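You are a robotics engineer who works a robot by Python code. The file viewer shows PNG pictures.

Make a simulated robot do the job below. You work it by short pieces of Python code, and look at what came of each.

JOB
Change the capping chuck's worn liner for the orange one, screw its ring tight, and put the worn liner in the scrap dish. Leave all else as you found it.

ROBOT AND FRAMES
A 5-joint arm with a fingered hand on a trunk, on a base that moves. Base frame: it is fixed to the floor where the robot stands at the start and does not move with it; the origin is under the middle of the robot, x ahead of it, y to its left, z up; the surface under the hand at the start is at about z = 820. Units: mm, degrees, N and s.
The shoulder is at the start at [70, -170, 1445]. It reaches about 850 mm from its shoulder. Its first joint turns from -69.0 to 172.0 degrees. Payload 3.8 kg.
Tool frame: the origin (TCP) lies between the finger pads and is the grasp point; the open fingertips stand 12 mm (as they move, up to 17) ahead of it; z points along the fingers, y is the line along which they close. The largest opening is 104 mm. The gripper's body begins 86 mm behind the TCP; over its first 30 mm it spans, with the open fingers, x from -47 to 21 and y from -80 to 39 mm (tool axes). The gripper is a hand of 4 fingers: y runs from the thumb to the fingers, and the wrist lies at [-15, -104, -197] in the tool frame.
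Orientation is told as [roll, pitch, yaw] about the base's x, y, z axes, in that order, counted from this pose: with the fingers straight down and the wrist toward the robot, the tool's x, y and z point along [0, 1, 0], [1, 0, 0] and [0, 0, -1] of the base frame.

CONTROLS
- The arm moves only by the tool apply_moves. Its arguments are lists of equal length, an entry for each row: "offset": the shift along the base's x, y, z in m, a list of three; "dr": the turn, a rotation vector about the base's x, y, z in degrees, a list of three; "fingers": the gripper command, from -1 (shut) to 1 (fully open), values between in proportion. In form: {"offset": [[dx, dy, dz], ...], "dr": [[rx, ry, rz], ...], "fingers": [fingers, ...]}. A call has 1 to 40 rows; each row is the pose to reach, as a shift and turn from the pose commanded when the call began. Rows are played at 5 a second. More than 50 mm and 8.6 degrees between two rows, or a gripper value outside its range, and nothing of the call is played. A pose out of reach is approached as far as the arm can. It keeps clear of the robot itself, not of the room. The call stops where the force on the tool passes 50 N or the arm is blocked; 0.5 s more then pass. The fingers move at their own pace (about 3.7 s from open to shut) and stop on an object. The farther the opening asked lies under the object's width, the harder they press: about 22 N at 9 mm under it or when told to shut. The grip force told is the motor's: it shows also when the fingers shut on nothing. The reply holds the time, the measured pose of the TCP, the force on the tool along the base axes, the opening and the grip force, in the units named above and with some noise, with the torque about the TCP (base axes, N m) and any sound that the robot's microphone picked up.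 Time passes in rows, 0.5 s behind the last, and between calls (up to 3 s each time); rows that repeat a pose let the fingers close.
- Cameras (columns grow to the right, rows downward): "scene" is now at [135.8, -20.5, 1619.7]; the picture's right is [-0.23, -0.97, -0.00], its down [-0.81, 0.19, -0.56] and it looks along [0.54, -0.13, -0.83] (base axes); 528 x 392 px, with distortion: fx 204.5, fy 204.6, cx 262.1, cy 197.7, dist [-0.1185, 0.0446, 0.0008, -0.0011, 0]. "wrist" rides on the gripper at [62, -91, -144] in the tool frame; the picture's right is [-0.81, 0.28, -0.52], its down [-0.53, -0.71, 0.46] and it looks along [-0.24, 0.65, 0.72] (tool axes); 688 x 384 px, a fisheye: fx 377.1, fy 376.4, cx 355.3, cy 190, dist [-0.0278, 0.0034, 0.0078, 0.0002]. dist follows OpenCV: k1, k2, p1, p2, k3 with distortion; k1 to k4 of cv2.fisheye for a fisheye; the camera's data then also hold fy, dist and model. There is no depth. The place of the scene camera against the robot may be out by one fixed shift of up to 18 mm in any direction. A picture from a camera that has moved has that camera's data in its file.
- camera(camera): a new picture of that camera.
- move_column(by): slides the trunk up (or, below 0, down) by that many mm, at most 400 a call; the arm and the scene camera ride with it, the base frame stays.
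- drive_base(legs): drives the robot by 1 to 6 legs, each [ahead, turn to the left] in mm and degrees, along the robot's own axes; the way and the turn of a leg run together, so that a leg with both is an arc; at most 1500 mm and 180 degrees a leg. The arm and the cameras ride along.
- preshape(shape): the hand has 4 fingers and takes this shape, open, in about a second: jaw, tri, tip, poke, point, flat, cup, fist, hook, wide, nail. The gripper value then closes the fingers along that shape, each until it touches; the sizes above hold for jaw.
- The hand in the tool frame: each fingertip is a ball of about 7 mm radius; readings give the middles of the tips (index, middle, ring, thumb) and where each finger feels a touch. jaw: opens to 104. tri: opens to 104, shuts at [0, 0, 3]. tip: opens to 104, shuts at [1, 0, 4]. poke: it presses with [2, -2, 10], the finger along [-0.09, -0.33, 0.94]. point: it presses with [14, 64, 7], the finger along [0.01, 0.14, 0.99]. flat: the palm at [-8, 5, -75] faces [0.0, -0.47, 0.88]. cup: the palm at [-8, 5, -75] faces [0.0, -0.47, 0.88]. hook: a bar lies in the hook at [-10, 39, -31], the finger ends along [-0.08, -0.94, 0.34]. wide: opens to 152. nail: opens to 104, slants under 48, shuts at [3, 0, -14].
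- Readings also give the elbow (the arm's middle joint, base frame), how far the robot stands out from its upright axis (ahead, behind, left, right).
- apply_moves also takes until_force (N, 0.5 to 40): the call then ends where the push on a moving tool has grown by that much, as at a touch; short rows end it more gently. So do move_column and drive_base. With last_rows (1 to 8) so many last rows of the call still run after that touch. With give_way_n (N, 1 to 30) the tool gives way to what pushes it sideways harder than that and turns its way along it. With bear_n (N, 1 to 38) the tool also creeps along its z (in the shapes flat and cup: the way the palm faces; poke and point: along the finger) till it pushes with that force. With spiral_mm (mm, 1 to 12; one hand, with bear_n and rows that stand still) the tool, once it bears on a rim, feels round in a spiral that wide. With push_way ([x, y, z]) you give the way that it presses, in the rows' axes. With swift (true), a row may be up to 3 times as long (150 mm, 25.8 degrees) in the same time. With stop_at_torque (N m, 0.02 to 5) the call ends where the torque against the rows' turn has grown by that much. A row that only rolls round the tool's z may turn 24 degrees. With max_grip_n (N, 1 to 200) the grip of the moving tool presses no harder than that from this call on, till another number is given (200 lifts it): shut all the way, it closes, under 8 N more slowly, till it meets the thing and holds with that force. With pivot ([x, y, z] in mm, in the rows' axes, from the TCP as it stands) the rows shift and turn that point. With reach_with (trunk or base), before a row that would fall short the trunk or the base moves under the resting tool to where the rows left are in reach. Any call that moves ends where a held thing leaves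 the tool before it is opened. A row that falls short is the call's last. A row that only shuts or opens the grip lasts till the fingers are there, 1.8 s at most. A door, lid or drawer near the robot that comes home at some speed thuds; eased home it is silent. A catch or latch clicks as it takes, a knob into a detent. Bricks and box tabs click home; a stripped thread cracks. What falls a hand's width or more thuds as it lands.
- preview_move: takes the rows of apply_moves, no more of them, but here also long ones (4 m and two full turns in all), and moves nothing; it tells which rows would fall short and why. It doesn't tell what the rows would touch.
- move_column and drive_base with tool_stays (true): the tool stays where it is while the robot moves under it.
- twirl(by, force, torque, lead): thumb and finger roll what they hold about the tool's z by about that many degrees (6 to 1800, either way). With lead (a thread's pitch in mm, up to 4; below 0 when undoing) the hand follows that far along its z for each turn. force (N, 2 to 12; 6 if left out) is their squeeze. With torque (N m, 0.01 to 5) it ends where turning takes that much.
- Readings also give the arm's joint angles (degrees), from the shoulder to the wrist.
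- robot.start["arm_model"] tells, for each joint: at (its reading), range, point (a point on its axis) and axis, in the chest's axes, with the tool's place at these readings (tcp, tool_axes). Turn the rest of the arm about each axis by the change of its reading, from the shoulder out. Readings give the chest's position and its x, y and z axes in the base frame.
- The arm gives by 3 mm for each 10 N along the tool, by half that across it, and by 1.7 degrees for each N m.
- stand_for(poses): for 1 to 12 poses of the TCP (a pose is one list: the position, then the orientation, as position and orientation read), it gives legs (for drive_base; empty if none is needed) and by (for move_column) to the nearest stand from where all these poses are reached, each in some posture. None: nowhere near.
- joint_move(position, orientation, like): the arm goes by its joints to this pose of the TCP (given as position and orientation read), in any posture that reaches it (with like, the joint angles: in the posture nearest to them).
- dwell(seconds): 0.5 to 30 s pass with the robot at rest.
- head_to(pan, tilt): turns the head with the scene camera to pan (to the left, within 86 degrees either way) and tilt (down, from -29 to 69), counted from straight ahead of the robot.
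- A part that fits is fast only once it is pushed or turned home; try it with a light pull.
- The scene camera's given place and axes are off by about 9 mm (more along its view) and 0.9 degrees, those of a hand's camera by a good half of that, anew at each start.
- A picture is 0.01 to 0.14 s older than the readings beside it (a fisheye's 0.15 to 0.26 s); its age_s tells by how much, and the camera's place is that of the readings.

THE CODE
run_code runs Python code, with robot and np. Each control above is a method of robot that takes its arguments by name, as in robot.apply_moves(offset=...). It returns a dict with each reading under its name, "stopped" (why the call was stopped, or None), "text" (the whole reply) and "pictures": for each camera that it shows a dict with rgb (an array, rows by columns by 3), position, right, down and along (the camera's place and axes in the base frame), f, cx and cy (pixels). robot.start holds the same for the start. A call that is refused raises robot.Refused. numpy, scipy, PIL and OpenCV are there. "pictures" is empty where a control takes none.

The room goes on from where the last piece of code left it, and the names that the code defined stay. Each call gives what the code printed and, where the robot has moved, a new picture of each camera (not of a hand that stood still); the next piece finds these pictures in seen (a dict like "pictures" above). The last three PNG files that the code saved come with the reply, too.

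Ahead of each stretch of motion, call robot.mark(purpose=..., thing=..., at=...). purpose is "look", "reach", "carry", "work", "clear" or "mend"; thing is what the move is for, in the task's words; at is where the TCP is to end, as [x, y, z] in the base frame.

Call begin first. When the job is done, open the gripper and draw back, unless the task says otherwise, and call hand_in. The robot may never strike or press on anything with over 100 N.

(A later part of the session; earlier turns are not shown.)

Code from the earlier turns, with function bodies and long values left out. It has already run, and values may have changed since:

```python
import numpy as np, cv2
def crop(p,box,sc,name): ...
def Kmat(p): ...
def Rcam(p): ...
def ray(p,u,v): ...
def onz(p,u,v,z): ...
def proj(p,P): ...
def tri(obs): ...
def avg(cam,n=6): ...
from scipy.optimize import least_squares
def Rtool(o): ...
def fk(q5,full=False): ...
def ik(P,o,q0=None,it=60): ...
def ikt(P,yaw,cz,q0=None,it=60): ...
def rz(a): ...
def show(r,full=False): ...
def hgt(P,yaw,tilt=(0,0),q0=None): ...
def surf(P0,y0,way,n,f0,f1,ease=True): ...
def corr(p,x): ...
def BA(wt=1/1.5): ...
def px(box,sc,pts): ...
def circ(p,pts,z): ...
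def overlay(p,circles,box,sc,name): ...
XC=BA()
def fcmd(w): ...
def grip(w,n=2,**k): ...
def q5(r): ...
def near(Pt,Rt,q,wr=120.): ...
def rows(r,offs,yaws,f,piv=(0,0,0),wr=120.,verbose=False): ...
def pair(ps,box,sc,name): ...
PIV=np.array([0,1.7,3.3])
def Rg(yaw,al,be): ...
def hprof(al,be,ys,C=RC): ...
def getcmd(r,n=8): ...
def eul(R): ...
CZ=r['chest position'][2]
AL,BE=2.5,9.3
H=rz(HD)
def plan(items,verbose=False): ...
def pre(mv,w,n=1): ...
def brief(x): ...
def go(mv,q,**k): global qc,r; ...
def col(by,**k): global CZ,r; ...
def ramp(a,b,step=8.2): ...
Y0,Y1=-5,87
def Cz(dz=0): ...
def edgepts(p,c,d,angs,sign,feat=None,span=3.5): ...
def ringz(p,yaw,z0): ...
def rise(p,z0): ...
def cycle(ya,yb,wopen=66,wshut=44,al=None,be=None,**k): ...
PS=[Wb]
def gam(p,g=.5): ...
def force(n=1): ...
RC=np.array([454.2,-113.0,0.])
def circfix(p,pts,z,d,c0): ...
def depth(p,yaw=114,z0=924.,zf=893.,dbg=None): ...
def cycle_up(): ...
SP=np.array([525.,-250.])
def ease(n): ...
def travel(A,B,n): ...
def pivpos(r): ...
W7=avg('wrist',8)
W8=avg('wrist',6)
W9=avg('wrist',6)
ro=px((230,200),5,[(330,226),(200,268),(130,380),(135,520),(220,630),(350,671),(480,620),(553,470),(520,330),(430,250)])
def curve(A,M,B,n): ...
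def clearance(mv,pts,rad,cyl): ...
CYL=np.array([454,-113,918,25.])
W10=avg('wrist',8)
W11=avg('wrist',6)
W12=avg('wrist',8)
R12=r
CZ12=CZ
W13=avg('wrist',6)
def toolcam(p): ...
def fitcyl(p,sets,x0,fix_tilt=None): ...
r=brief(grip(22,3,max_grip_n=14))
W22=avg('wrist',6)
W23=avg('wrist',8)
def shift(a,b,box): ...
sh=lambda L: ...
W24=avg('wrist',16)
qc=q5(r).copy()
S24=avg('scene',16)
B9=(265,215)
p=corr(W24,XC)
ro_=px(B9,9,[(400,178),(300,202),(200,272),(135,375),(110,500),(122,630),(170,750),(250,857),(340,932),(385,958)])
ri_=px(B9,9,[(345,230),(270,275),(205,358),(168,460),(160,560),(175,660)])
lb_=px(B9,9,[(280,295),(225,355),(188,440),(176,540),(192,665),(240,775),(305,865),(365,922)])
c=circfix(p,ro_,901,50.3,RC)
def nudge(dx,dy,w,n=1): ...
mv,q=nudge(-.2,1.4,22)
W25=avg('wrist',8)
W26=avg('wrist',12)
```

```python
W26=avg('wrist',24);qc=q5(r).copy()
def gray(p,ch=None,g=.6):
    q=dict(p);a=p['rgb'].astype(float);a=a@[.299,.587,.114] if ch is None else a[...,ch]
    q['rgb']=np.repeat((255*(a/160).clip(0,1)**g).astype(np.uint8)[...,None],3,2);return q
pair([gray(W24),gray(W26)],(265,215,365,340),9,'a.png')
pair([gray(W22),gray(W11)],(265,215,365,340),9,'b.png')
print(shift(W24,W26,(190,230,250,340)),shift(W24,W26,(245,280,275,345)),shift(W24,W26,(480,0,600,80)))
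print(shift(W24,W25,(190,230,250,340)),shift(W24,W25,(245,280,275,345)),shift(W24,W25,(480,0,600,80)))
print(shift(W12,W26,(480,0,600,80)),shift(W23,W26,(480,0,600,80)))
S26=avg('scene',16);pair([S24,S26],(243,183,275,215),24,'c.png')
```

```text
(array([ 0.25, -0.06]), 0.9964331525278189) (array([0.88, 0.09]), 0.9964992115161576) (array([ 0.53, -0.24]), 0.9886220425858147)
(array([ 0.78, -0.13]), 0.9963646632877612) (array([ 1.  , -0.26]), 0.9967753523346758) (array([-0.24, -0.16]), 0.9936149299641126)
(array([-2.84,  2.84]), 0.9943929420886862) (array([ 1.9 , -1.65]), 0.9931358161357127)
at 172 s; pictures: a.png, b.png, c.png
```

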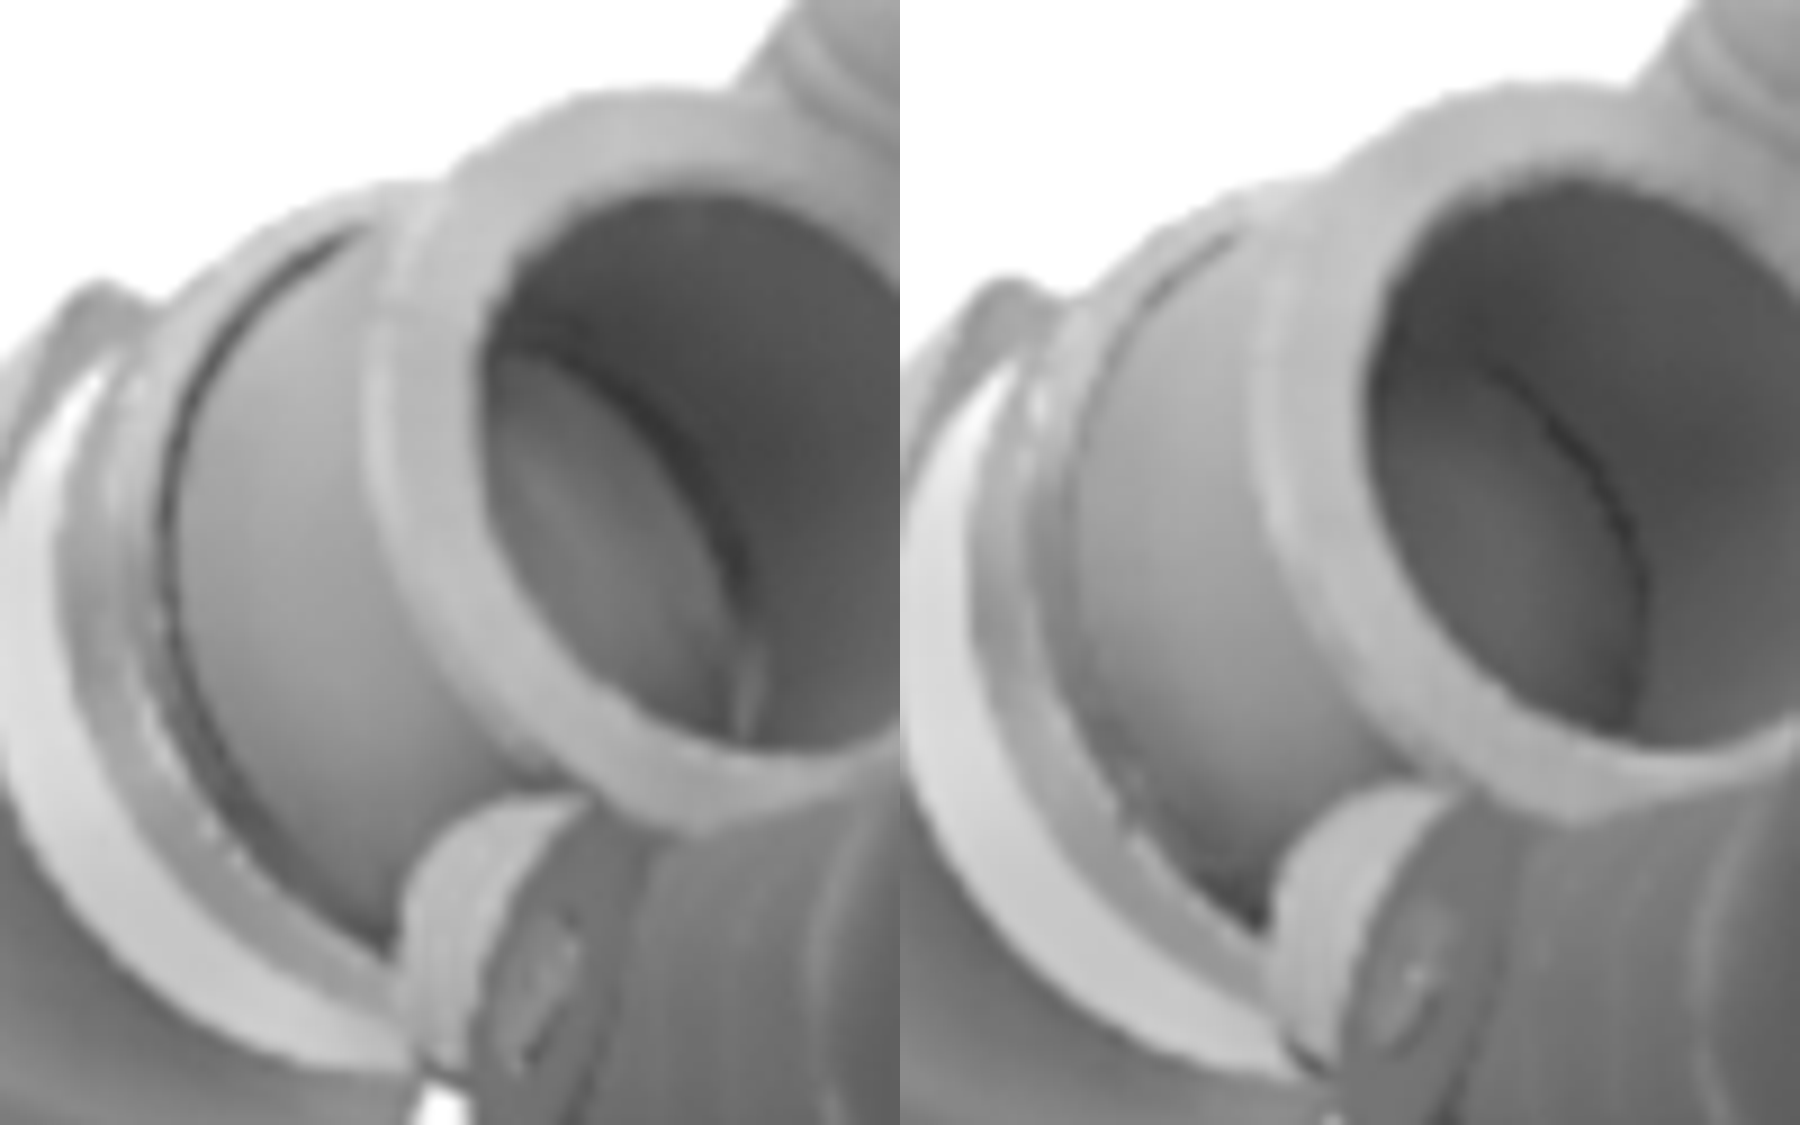

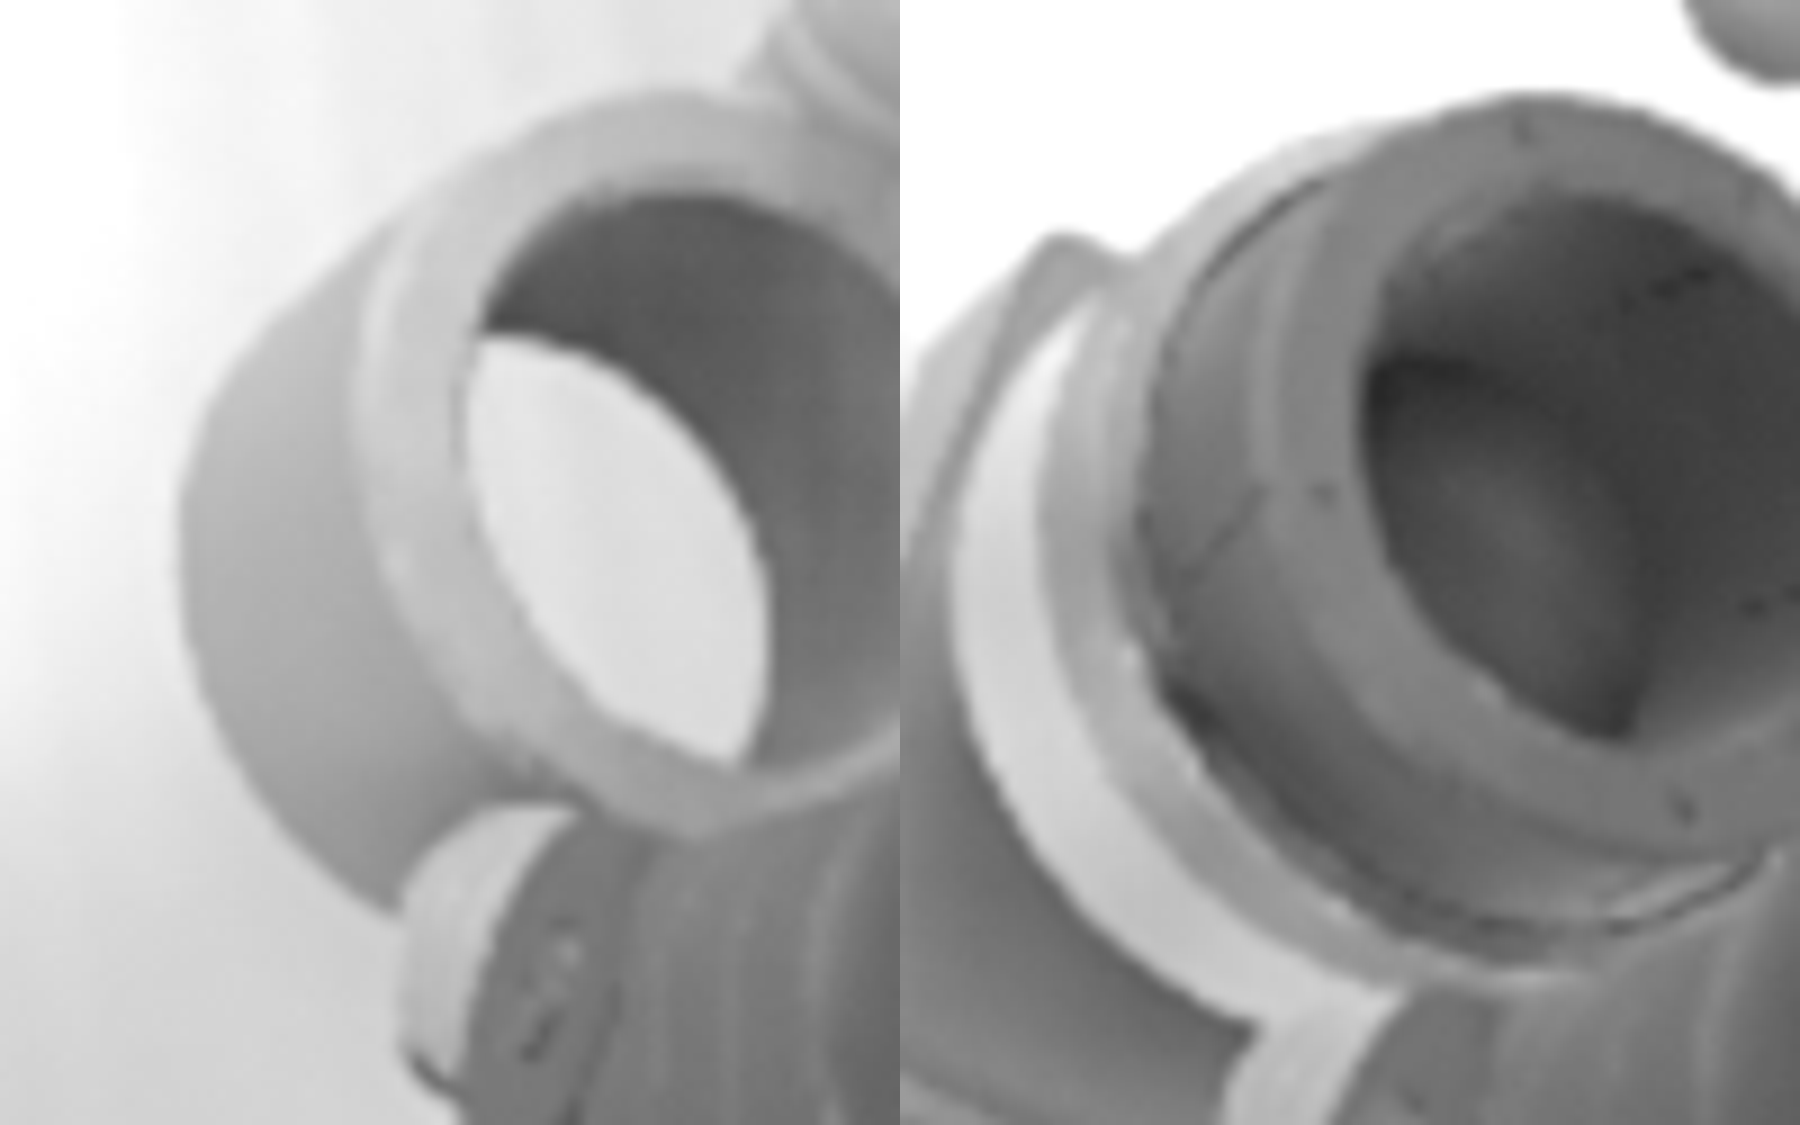

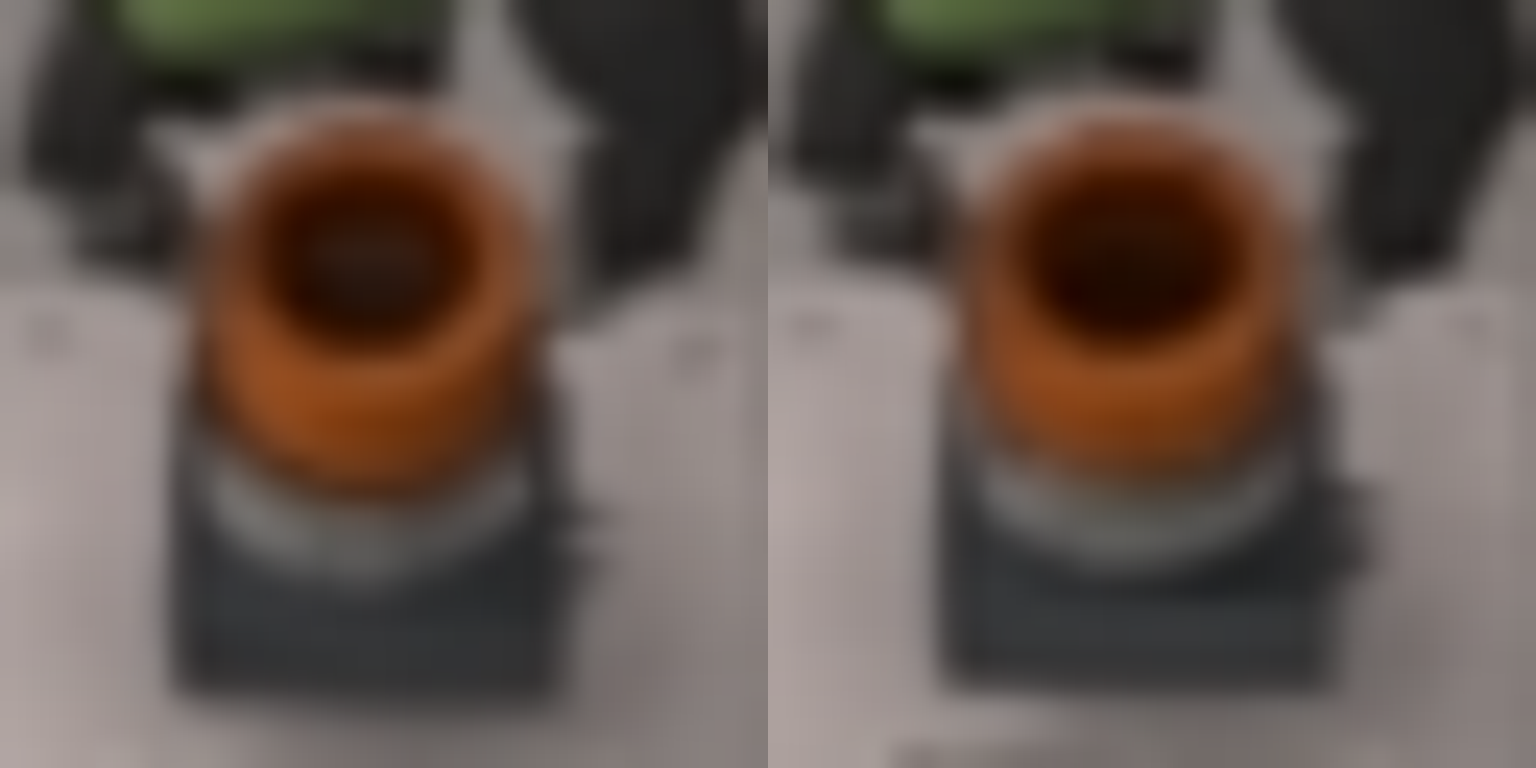

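```python
def relpose(pa,pb,feats):
    """camera pose of pb, from features of pa with known heights"""
    A=corr(pa,XC);X=[];U=[]
    for (u,v,z,h) in feats:
        P=onz(A,u,v,z);g=proj(corr(pb,XC),P)[0]
        a=cv2.cvtColor(pa['rgb'],cv2.COLOR_RGB2GRAY);b=cv2.cvtColor(pb['rgb'],cv2.COLOR_RGB2GRAY)
        T=a[v-h:v+h+1,u-h:u+h+1].astype(np.float32);M=np.array([[1,0,g[0]-h],[0,1,g[1]-h]],np.float32)
        try:cc,M=cv2.findTransformECC(T,b.astype(np.float32),M,cv2.MOTION_TRANSLATION,(3,100,1e-5),None,3)
        except Exception as e:continue
        if cc>.85:X.append(P);U.append(M[:,2]+h)
    X=np.array(X);U=np.array(U)
    z=least_squares(lambda x:(proj(corr(A,x),X)-U).ravel(),np.zeros(6),loss='soft_l1',f_scale=.3)
    return corr(A,z.x),len(X),np.abs(z.fun).mean()
def toolof(p):
    t=toolcam(p);R=Rcam(p)@Rcam(t).T;return p['position']-R@t['position'],R
FE=[(255,213,836,6),(193,348,836,6),(250,199,834,6),(173,354,834,6),(250,240,834,7),(233,275,834,7),(222,300,834,7),(213,323,834,7),(284,241,866,5),(270,347,850,8),(241,328,836,5),(312,352,864,5),(14,158,200,8),(50,180,821,8),(520,20,900,12),(543,47,821,8),(550,108,821,8)]
print('ref',toolof(corr(W12,XC))[0])
for nm,w in(('W11',W11),('W13',W13),('W23',W23),('W24',W24),('W25',W25),('W26',W26)):
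    p,n,e=relpose(W12,w,FE);P,R=toolof(p);print(nm,P,eul(R),n,round(e,2))
```

```text
ref [ 453.49 -114.08  914.91]
W11 [ 453.43 -114.18  915.85] [ 0.16 -0.88 65.91] 16 0.22
W13 [ 453.19 -114.69  934.55] [ 0.25 -1.07 66.26] 15 0.52
W23 [ 453.3  -114.11  933.49] [ 0.68 -1.26 66.22] 15 0.51
W24 [ 454.72 -114.03  925.18] [ 0.15 -1.1  65.98] 16 1.28
W25 [ 454.14 -114.24  925.17] [ 0.14 -1.08 65.84] 17 1.1
W26 [ 455.1  -113.38  922.47] [ 0.15 -1.18 66.05] 16 0.61
at 172 s; pictures: none, as the robot has not moved
```

```python
mv,q=nudge(-1.6,-.5,22);print(mv);go(mv,q)
col(-13,until_force=7);print(CZ,CZ12,R12['position'])
W27=avg('wrist',12);p,n,e=relpose(W12,W27,FE);print(toolof(p)[0],n,e)
pair([gam(W12,.6),gam(W27,.6)],(265,215,385,340),7,'a.png')
```

```text
{'offset': [[-0.0016, -0.0005, -0.001065699997548357]], 'dr': [[0, 0, 0]], 'fingers': [-0.5769230769230769]}
t 172.3 [454.5, -113.7, 922.1] [-0.2, -1.2, 65.7] F [2.9, 1.8, 0.7] M [0.01, 0.0, -0.04] w 36.3 14.0 touch [[1.2, 19.6, 4.5], None, None, [0.6, -22.0, 2.9]] stop None
t 173.6 [454.0, -113.4, 914.4] [-0.1, -1.2, 65.7] F [1.1, -0.1, 0.9] M [0.04, -0.06, -0.05] w 36.6 14.4 touch [[0.5, 19.9, 4.9], None, None, [-0.7, -22.0, 2.7]] stop the force on the tool changed by as much as was asked; the commanded pose is now the measured one
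1313.4 1314.2 [454.4, -113.9, 913.9]
[ 453.52 -112.65  914.13] 17 0.21907977733832867
at 174 s; pictures: scene, wrist, a.png
```

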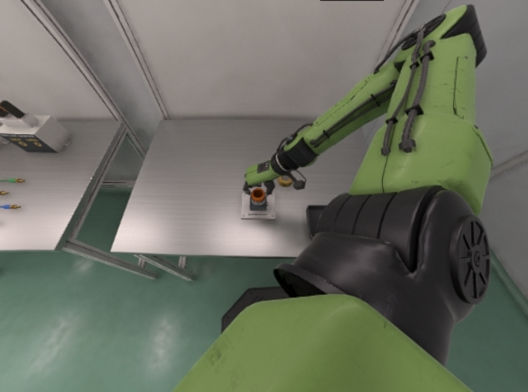

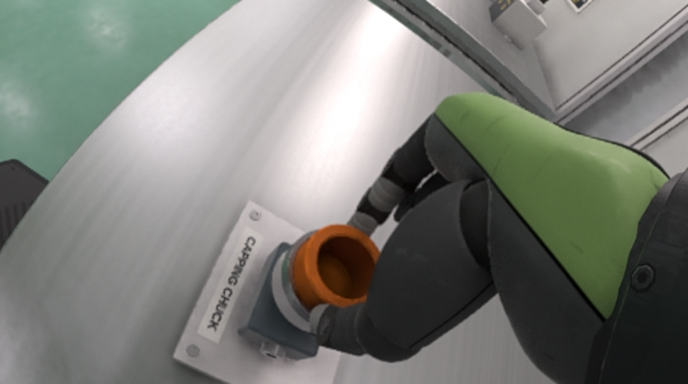

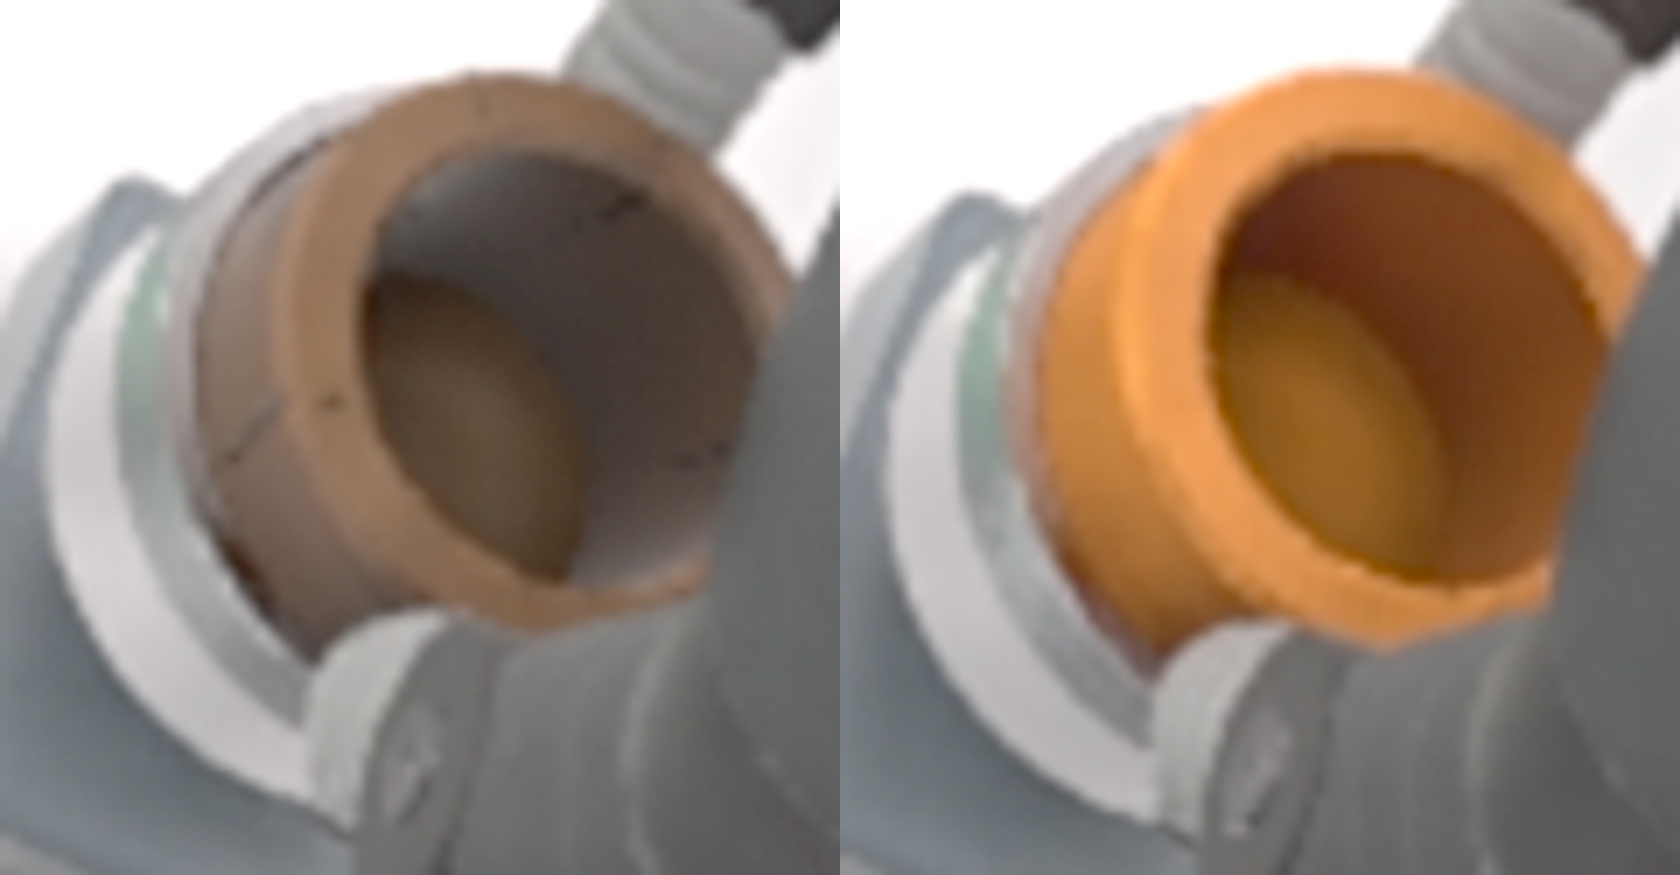

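```python
qc=q5(r).copy()
robot.mark(purpose='clear',thing="the orange liner",at=[454,-113,952])
r=brief(grip(62,2));W28=avg('wrist',8);col(38);W29=avg('wrist',8)
pair([gam(W11,.6),gam(W28,.6)],(265,215,385,340),7,'a.png');pair([gam(W10,.6),gam(W29,.6)],(240,235,360,350),7,'b.png')
```

```text
t 175.2 [454.5, -112.7, 914.6] [-0.1, -1.1, 65.7] F [0.41, 0.32, 0.4] M [-0.02, -0.03, -0.02] w 62.8 0.0 touch None stop None
t 176.3 [454.2, -112.1, 951.1] [-0.1, -1.1, 65.7] F [0.3, -0.3, -0.4] M [-0.02, 0.02, 0.02] w 62.8 0.0 touch None stop None
at 176 s; pictures: scene, wrist, a.png, b.png
```

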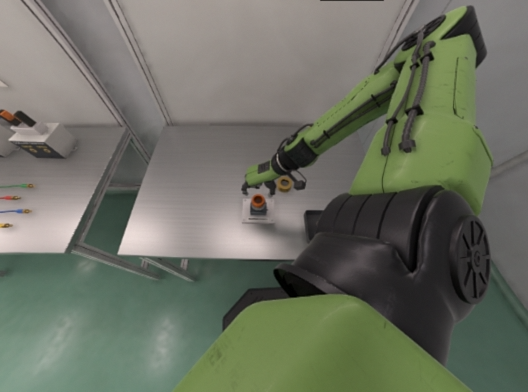

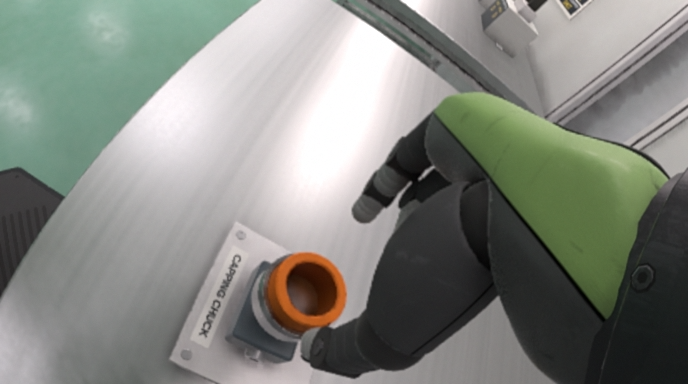

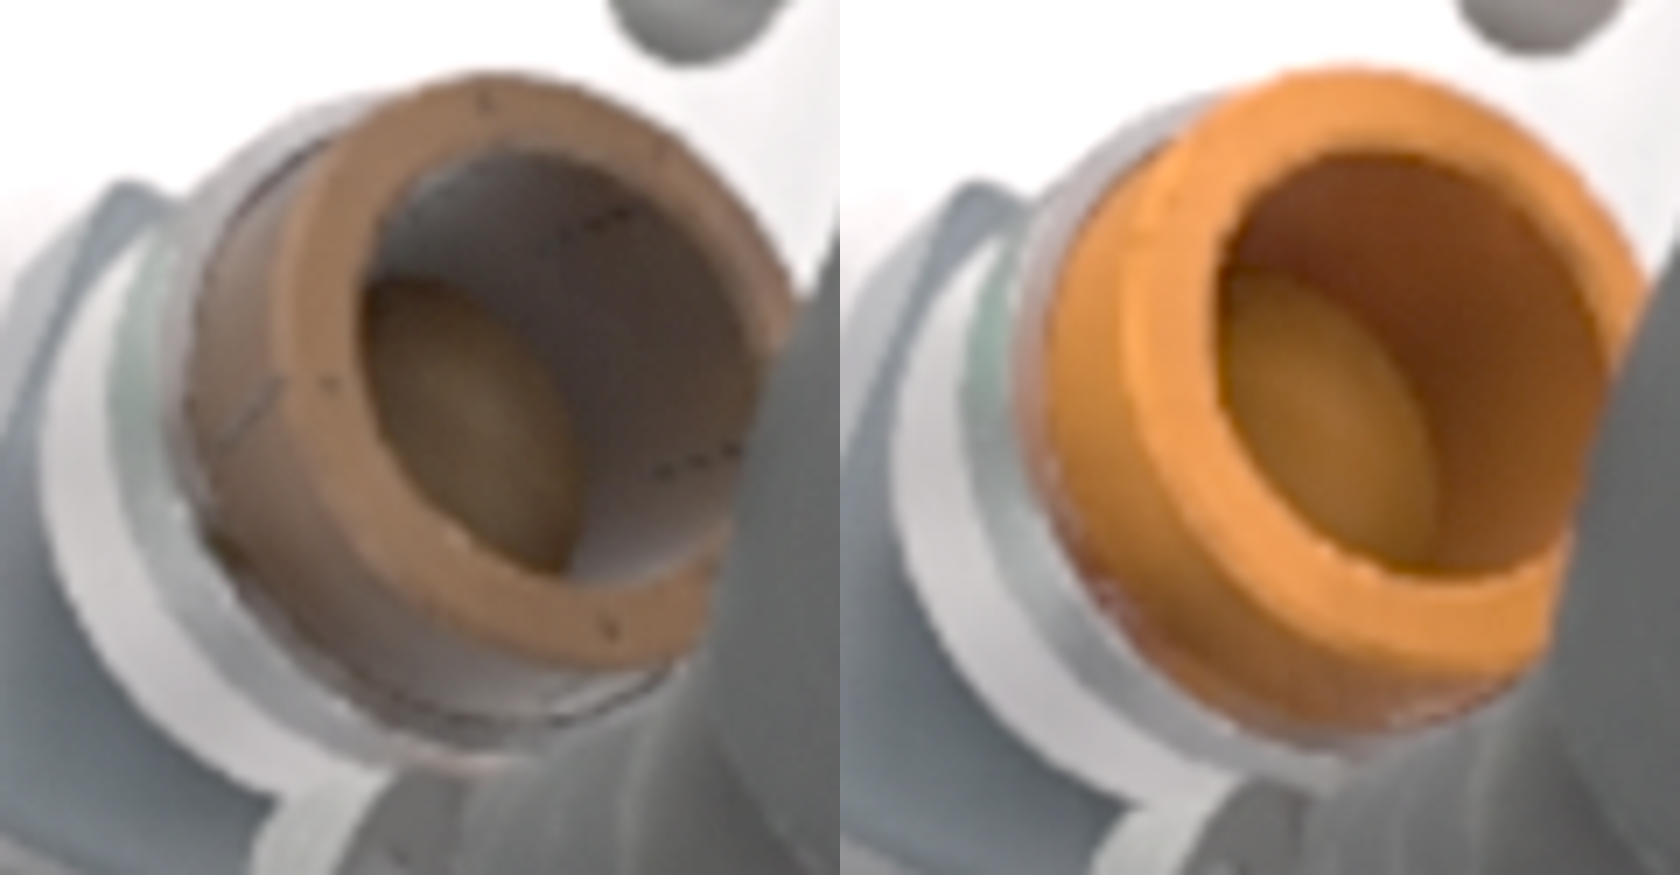

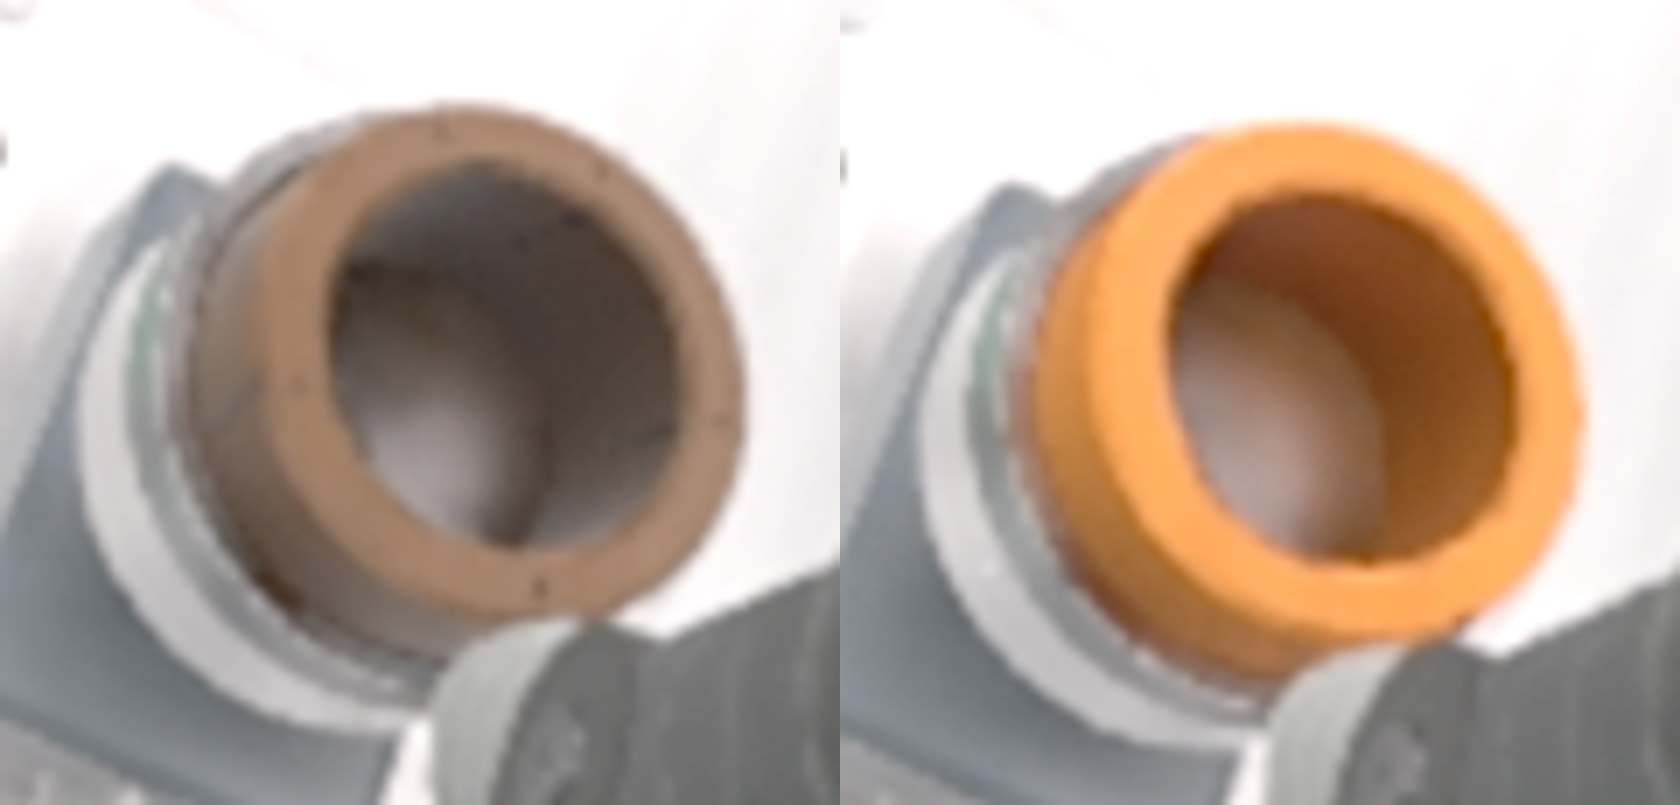

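```python
robot.mark(purpose='reach',thing="the chuck's ring",at=[525,-251,840])
mv,q=plan(curve((RC[0],RC[1],39,0,-1,62),(520,-160),(SP[0],SP[1]-.5,52,AL,BE,76),9))
cl=clearance(mv,[[0,44,4.5],[0,-44,3]],8,CYL);print(cl);assert cl.min()>12
go(mv,q);W30=avg('wrist',6)
c9=circ(corr(W9,XC),ro,848)[0];p=corr(W30,XC);c=c9
for k in range(2):c=circ(p,edgepts(p,c,58,np.arange(0,360,10),-1),848)[0]
print(c9,c,pivpos(r))
if np.linalg.norm(c-c9)<3:
    col(1269.0-CZ);print(pivpos(r));W31=avg('wrist',8);pair([W8,W31],(260,180,410,370),5,'a.png')
```

```text
[24. 22. 23. 29. 41. 55. 70. 83. 92.]
t 178.7 [525.6, -251.3, 921.2] [2.9, 9.2, 79.2] F [-0.5, 0.9, 0.1] M [-0.02, 0.0, -0.01] w 76.3 0.1 touch None stop None
[ 524.12 -254.    848.  ] [ 523.95 -252.9   848.  ] [ 525.65 -250.14  917.67]
t 180.2 [524.9, -251.7, 838.0] [2.9, 9.1, 79.2] F [0.0, -1.0, 1.6] M [0.1, 0.0, 0.04] w 76.2 0.0 touch [[3.1, 48.7, 11.0], None, None, None] stop None
[ 524.95 -250.53  834.48]
at 180 s; pictures: scene, wrist, a.png
```

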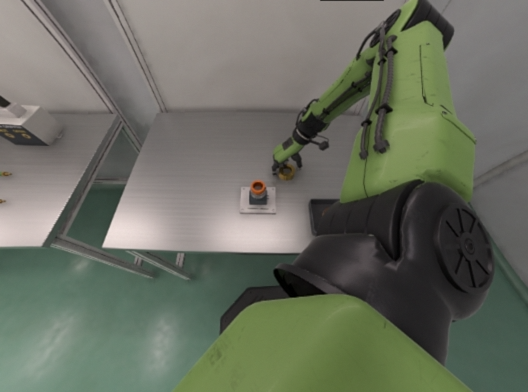

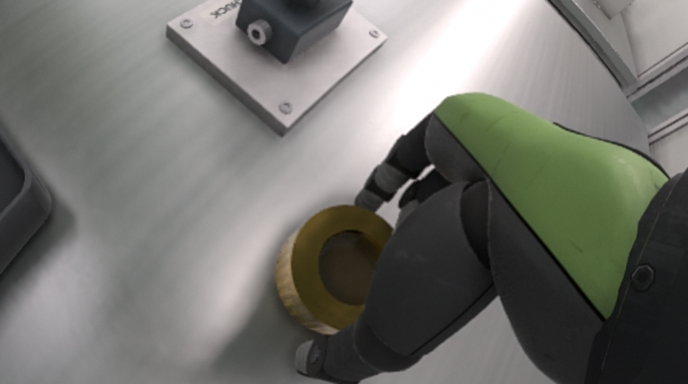

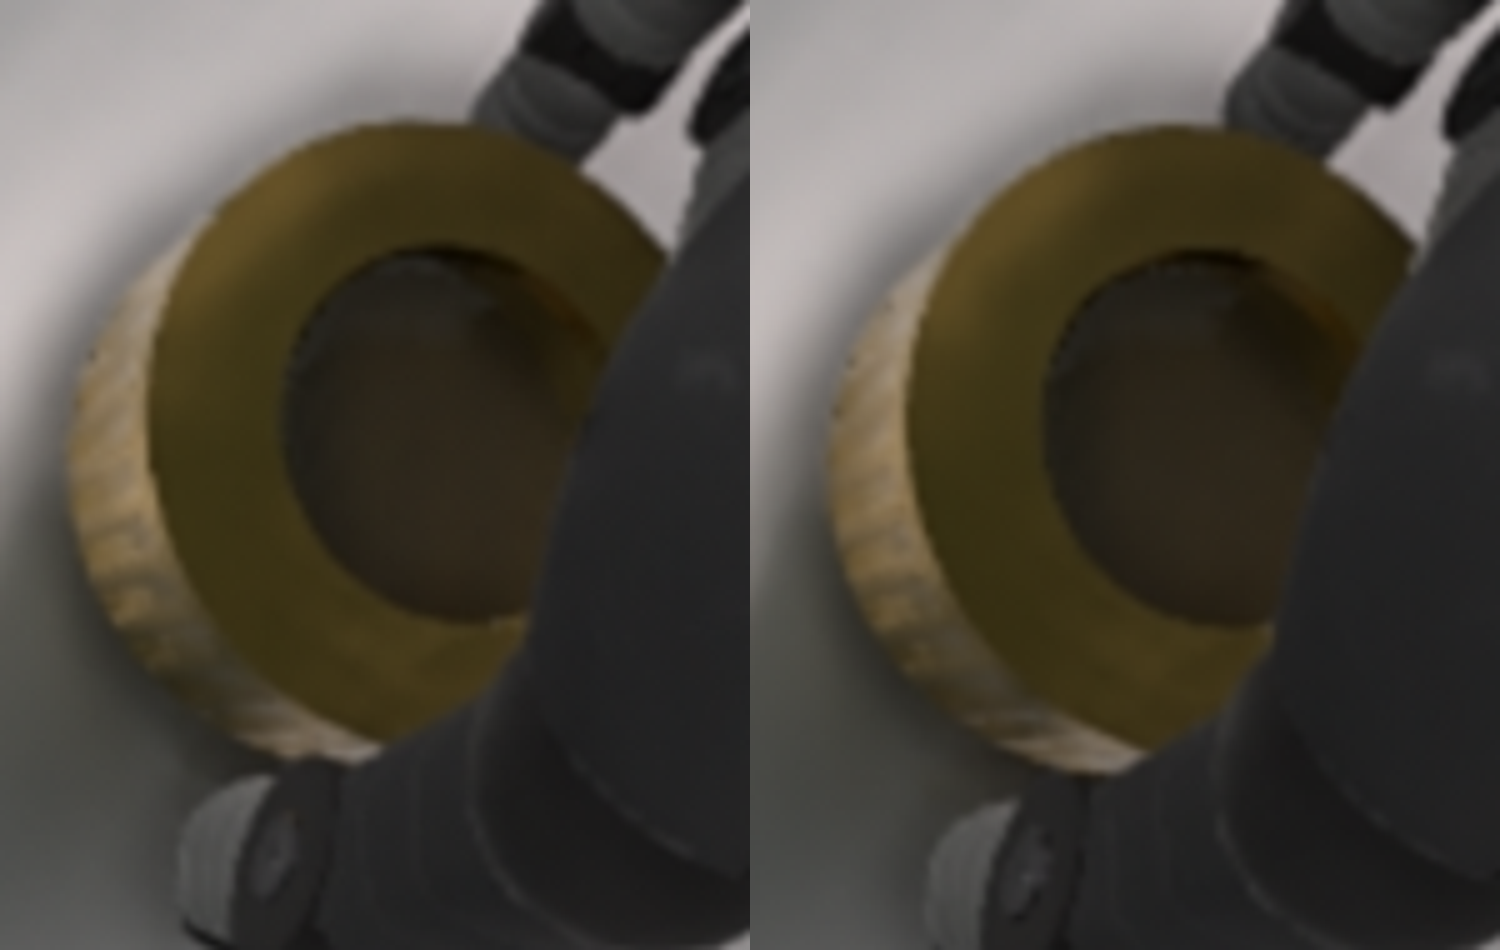

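```python
r=brief(grip(44,3,max_grip_n=14));print(r['fingertips']);W32=avg('wrist',6)
assert 50<r['gripper_width']<58
robot.mark(purpose='carry',thing="the chuck's ring, onto the chuck",at=[454,-114,917])
col(108);W33=avg('wrist',6);pair([W7,W32,W33],(260,180,410,370),4,'a.png')
mv,q=plan(curve((SP[0],SP[1]-.5,52,AL,BE,44),(515,-165),(RC[0],RC[1],Y1,AL,BE,44),9))
ringpts=[PIV+Rg(0,AL,BE).T@np.array([29*np.cos(a),29*np.sin(a),-15.5]) for a in np.linspace(0,6.28,24)]
cl=clearance(mv,ringpts,0,CYL);print(cl)
```

```text
t 181.9 [524.0, -252.5, 837.7] [2.8, 9.2, 79.2] F [-0.07, 0.0, 0.34] M [0.05, -0.01, -0.01] w 53.6 14.0 touch [[0.0, 30.0, 5.2], None, None, [0.8, -28.5, 2.4]] stop None
[[0.2, 33.7, 4.3], [-9.1, -4.1, -55.7], [-25.1, -6.3, -64.1], [-0.5, -33.6, 3.3]]
t 183.7 [524.6, -252.2, 946.1] [2.5, 9.2, 79.3] F [-0.1, 0.7, -1.4] M [-0.01, 0.02, -0.02] w 53.4 14.0 touch [[-0.4, 31.1, 5.2], None, None, [0.5, -28.6, 1.8]] stop None
[91. 76. 59. 41. 30. 31. 34. 37. 39.]
at 184 s; pictures: scene, wrist, a.png
```

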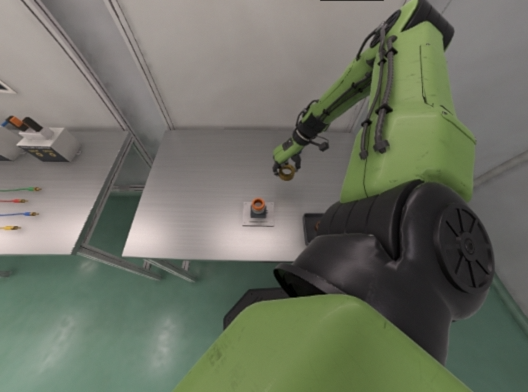

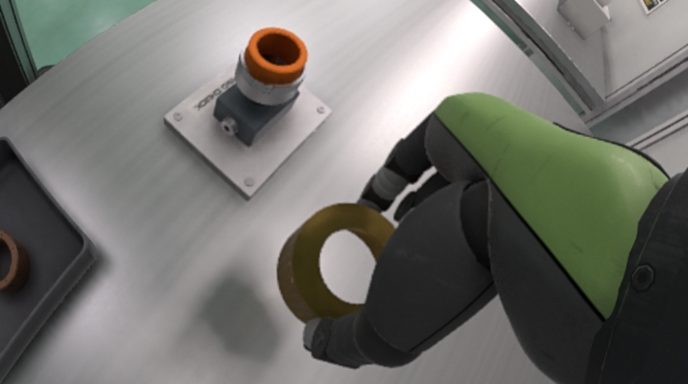

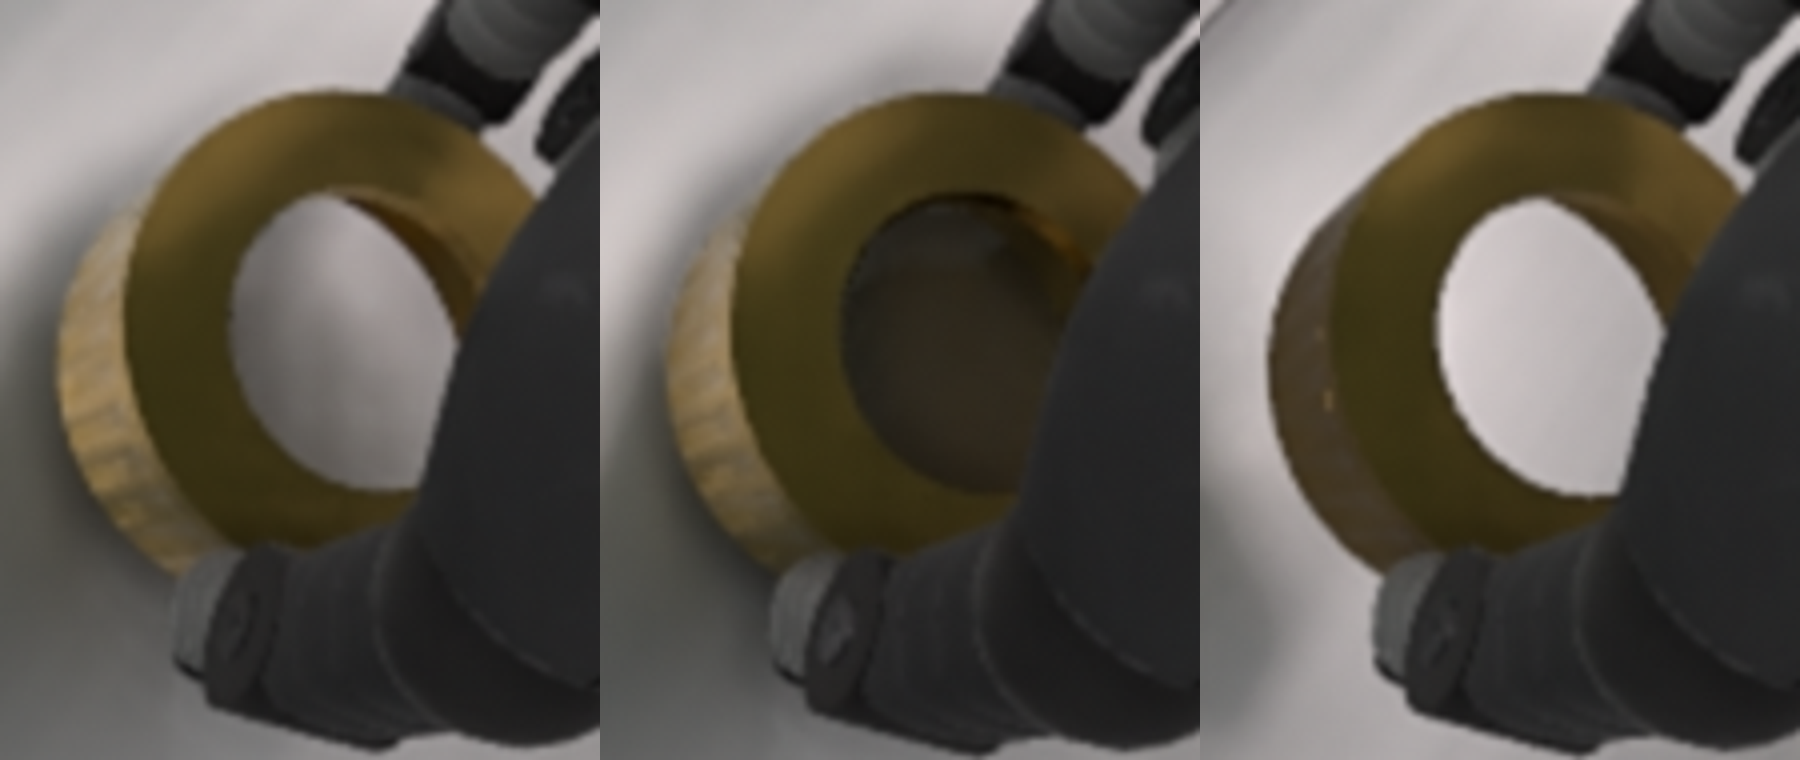

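```python
go(mv,q);col(-36);print(pivpos(r));col(-14,until_force=3);print(pivpos(r),CZ)
W34=avg('wrist',12)
REF=PS[8]
FE2=[(204,249,836,6),(243,372,836,6),(188,239,834,6),(236,251,834,7),(252,246,834,7),(267,242,834,6),(252,265,866,5),(252,302,850,8),(274,331,864,5),(166,69,200,8),(7,153,848,8),(42,336,848,8),(544,83,821,8),(583,90,821,8),(220,80,821,6),(640,122,825,8),(610,20,300,12)]
def ringxy(p,z):
    c=np.array([454.,-114,z])
    for k in range(3):
        e=edgepts(p,c,58,114+np.arange(5,60,4),-1,span=4 if k==0 else 2);e2=edgepts(p,c,34,114+np.arange(40,200,5),1,feat=lambda im:im[...,1]/(im[...,0]+3) if ORANGE else np.log(im[...,0]+im[...,1]+10),span=4 if k==0 else 2)
        Q=[np.array([onz(p,u,v,z)[:2] for u,v in E]) for E in(e,e2)]
        c[:2]=least_squares(lambda c:np.r_[np.linalg.norm(Q[0]-c,axis=1)-29,np.linalg.norm(Q[1]-c,axis=1)-17],c[:2],loss='soft_l1',f_scale=.2).x
    return c
print('ref',toolof(corr(REF,XC))[0],eul(toolof(corr(REF,XC))[1]))
for nm,w in(('PS7',PS[7]),('PS11',PS[11]),('W34',W34)):
    p,n,e=relpose(REF,w,FE2);P,R=toolof(p);print(nm,P,eul(R),n,round(e,2),'ring shift px',shift(REF,w,(305,198,362,222))[0],shift(REF,w,(280,240,305,305))[0])
pair([REF,W34],(180,190,400,384),4,'a.png')
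```

```text
t 186.0 [453.4, -113.9, 974.3] [2.4, 9.1, 114.4] F [-0.3, 0.3, -0.3] M [0.0, -0.03, -0.01] w 53.2 14.6 touch [[-0.3, 30.0, 4.2], None, None, [2.7, -28.1, 1.4]] stop None
t 187.1 [454.1, -113.9, 940.4] [2.4, 9.0, 114.3] F [-0.2, -0.8, -0.8] M [-0.01, -0.03, -0.02] w 52.7 14.2 touch [[-1.2, 29.9, 3.2], None, None, [1.3, -28.4, 2.5]] stop None
[ 453.5  -112.9   936.88]
t 188.7 [454.9, -114.6, 924.2] [2.5, 8.9, 114.3] F [-0.7, -0.1, -1.5] M [0.01, 0.02, 0.02] w 52.8 13.5 touch [[-0.4, 29.4, 5.3], None, None, [-0.3, -29.0, 1.9]] stop None
[ 454.29 -113.59  920.68] 1327.0
ref [ 454.19 -113.95  916.99] [  2.32   9.27 113.91]
PS7 [ 453.96 -114.3   916.22] [  1.9    9.29 111.46] 11 0.25 ring shift px [ 1.3  -0.12] [ 1.09 -0.18]
PS11 [ 454.19 -114.89  920.83] [  3.03   8.71 113.99] 12 0.12 ring shift px [-0.46 -0.31] [0.7  0.52]
W34 [ 454.87 -114.31  924.47] [  2.08   9.1  114.25] 16 0.28 ring shift px [0.62 0.71] [3.86 0.21]
at 189 s; pictures: scene, wrist, a.png
```

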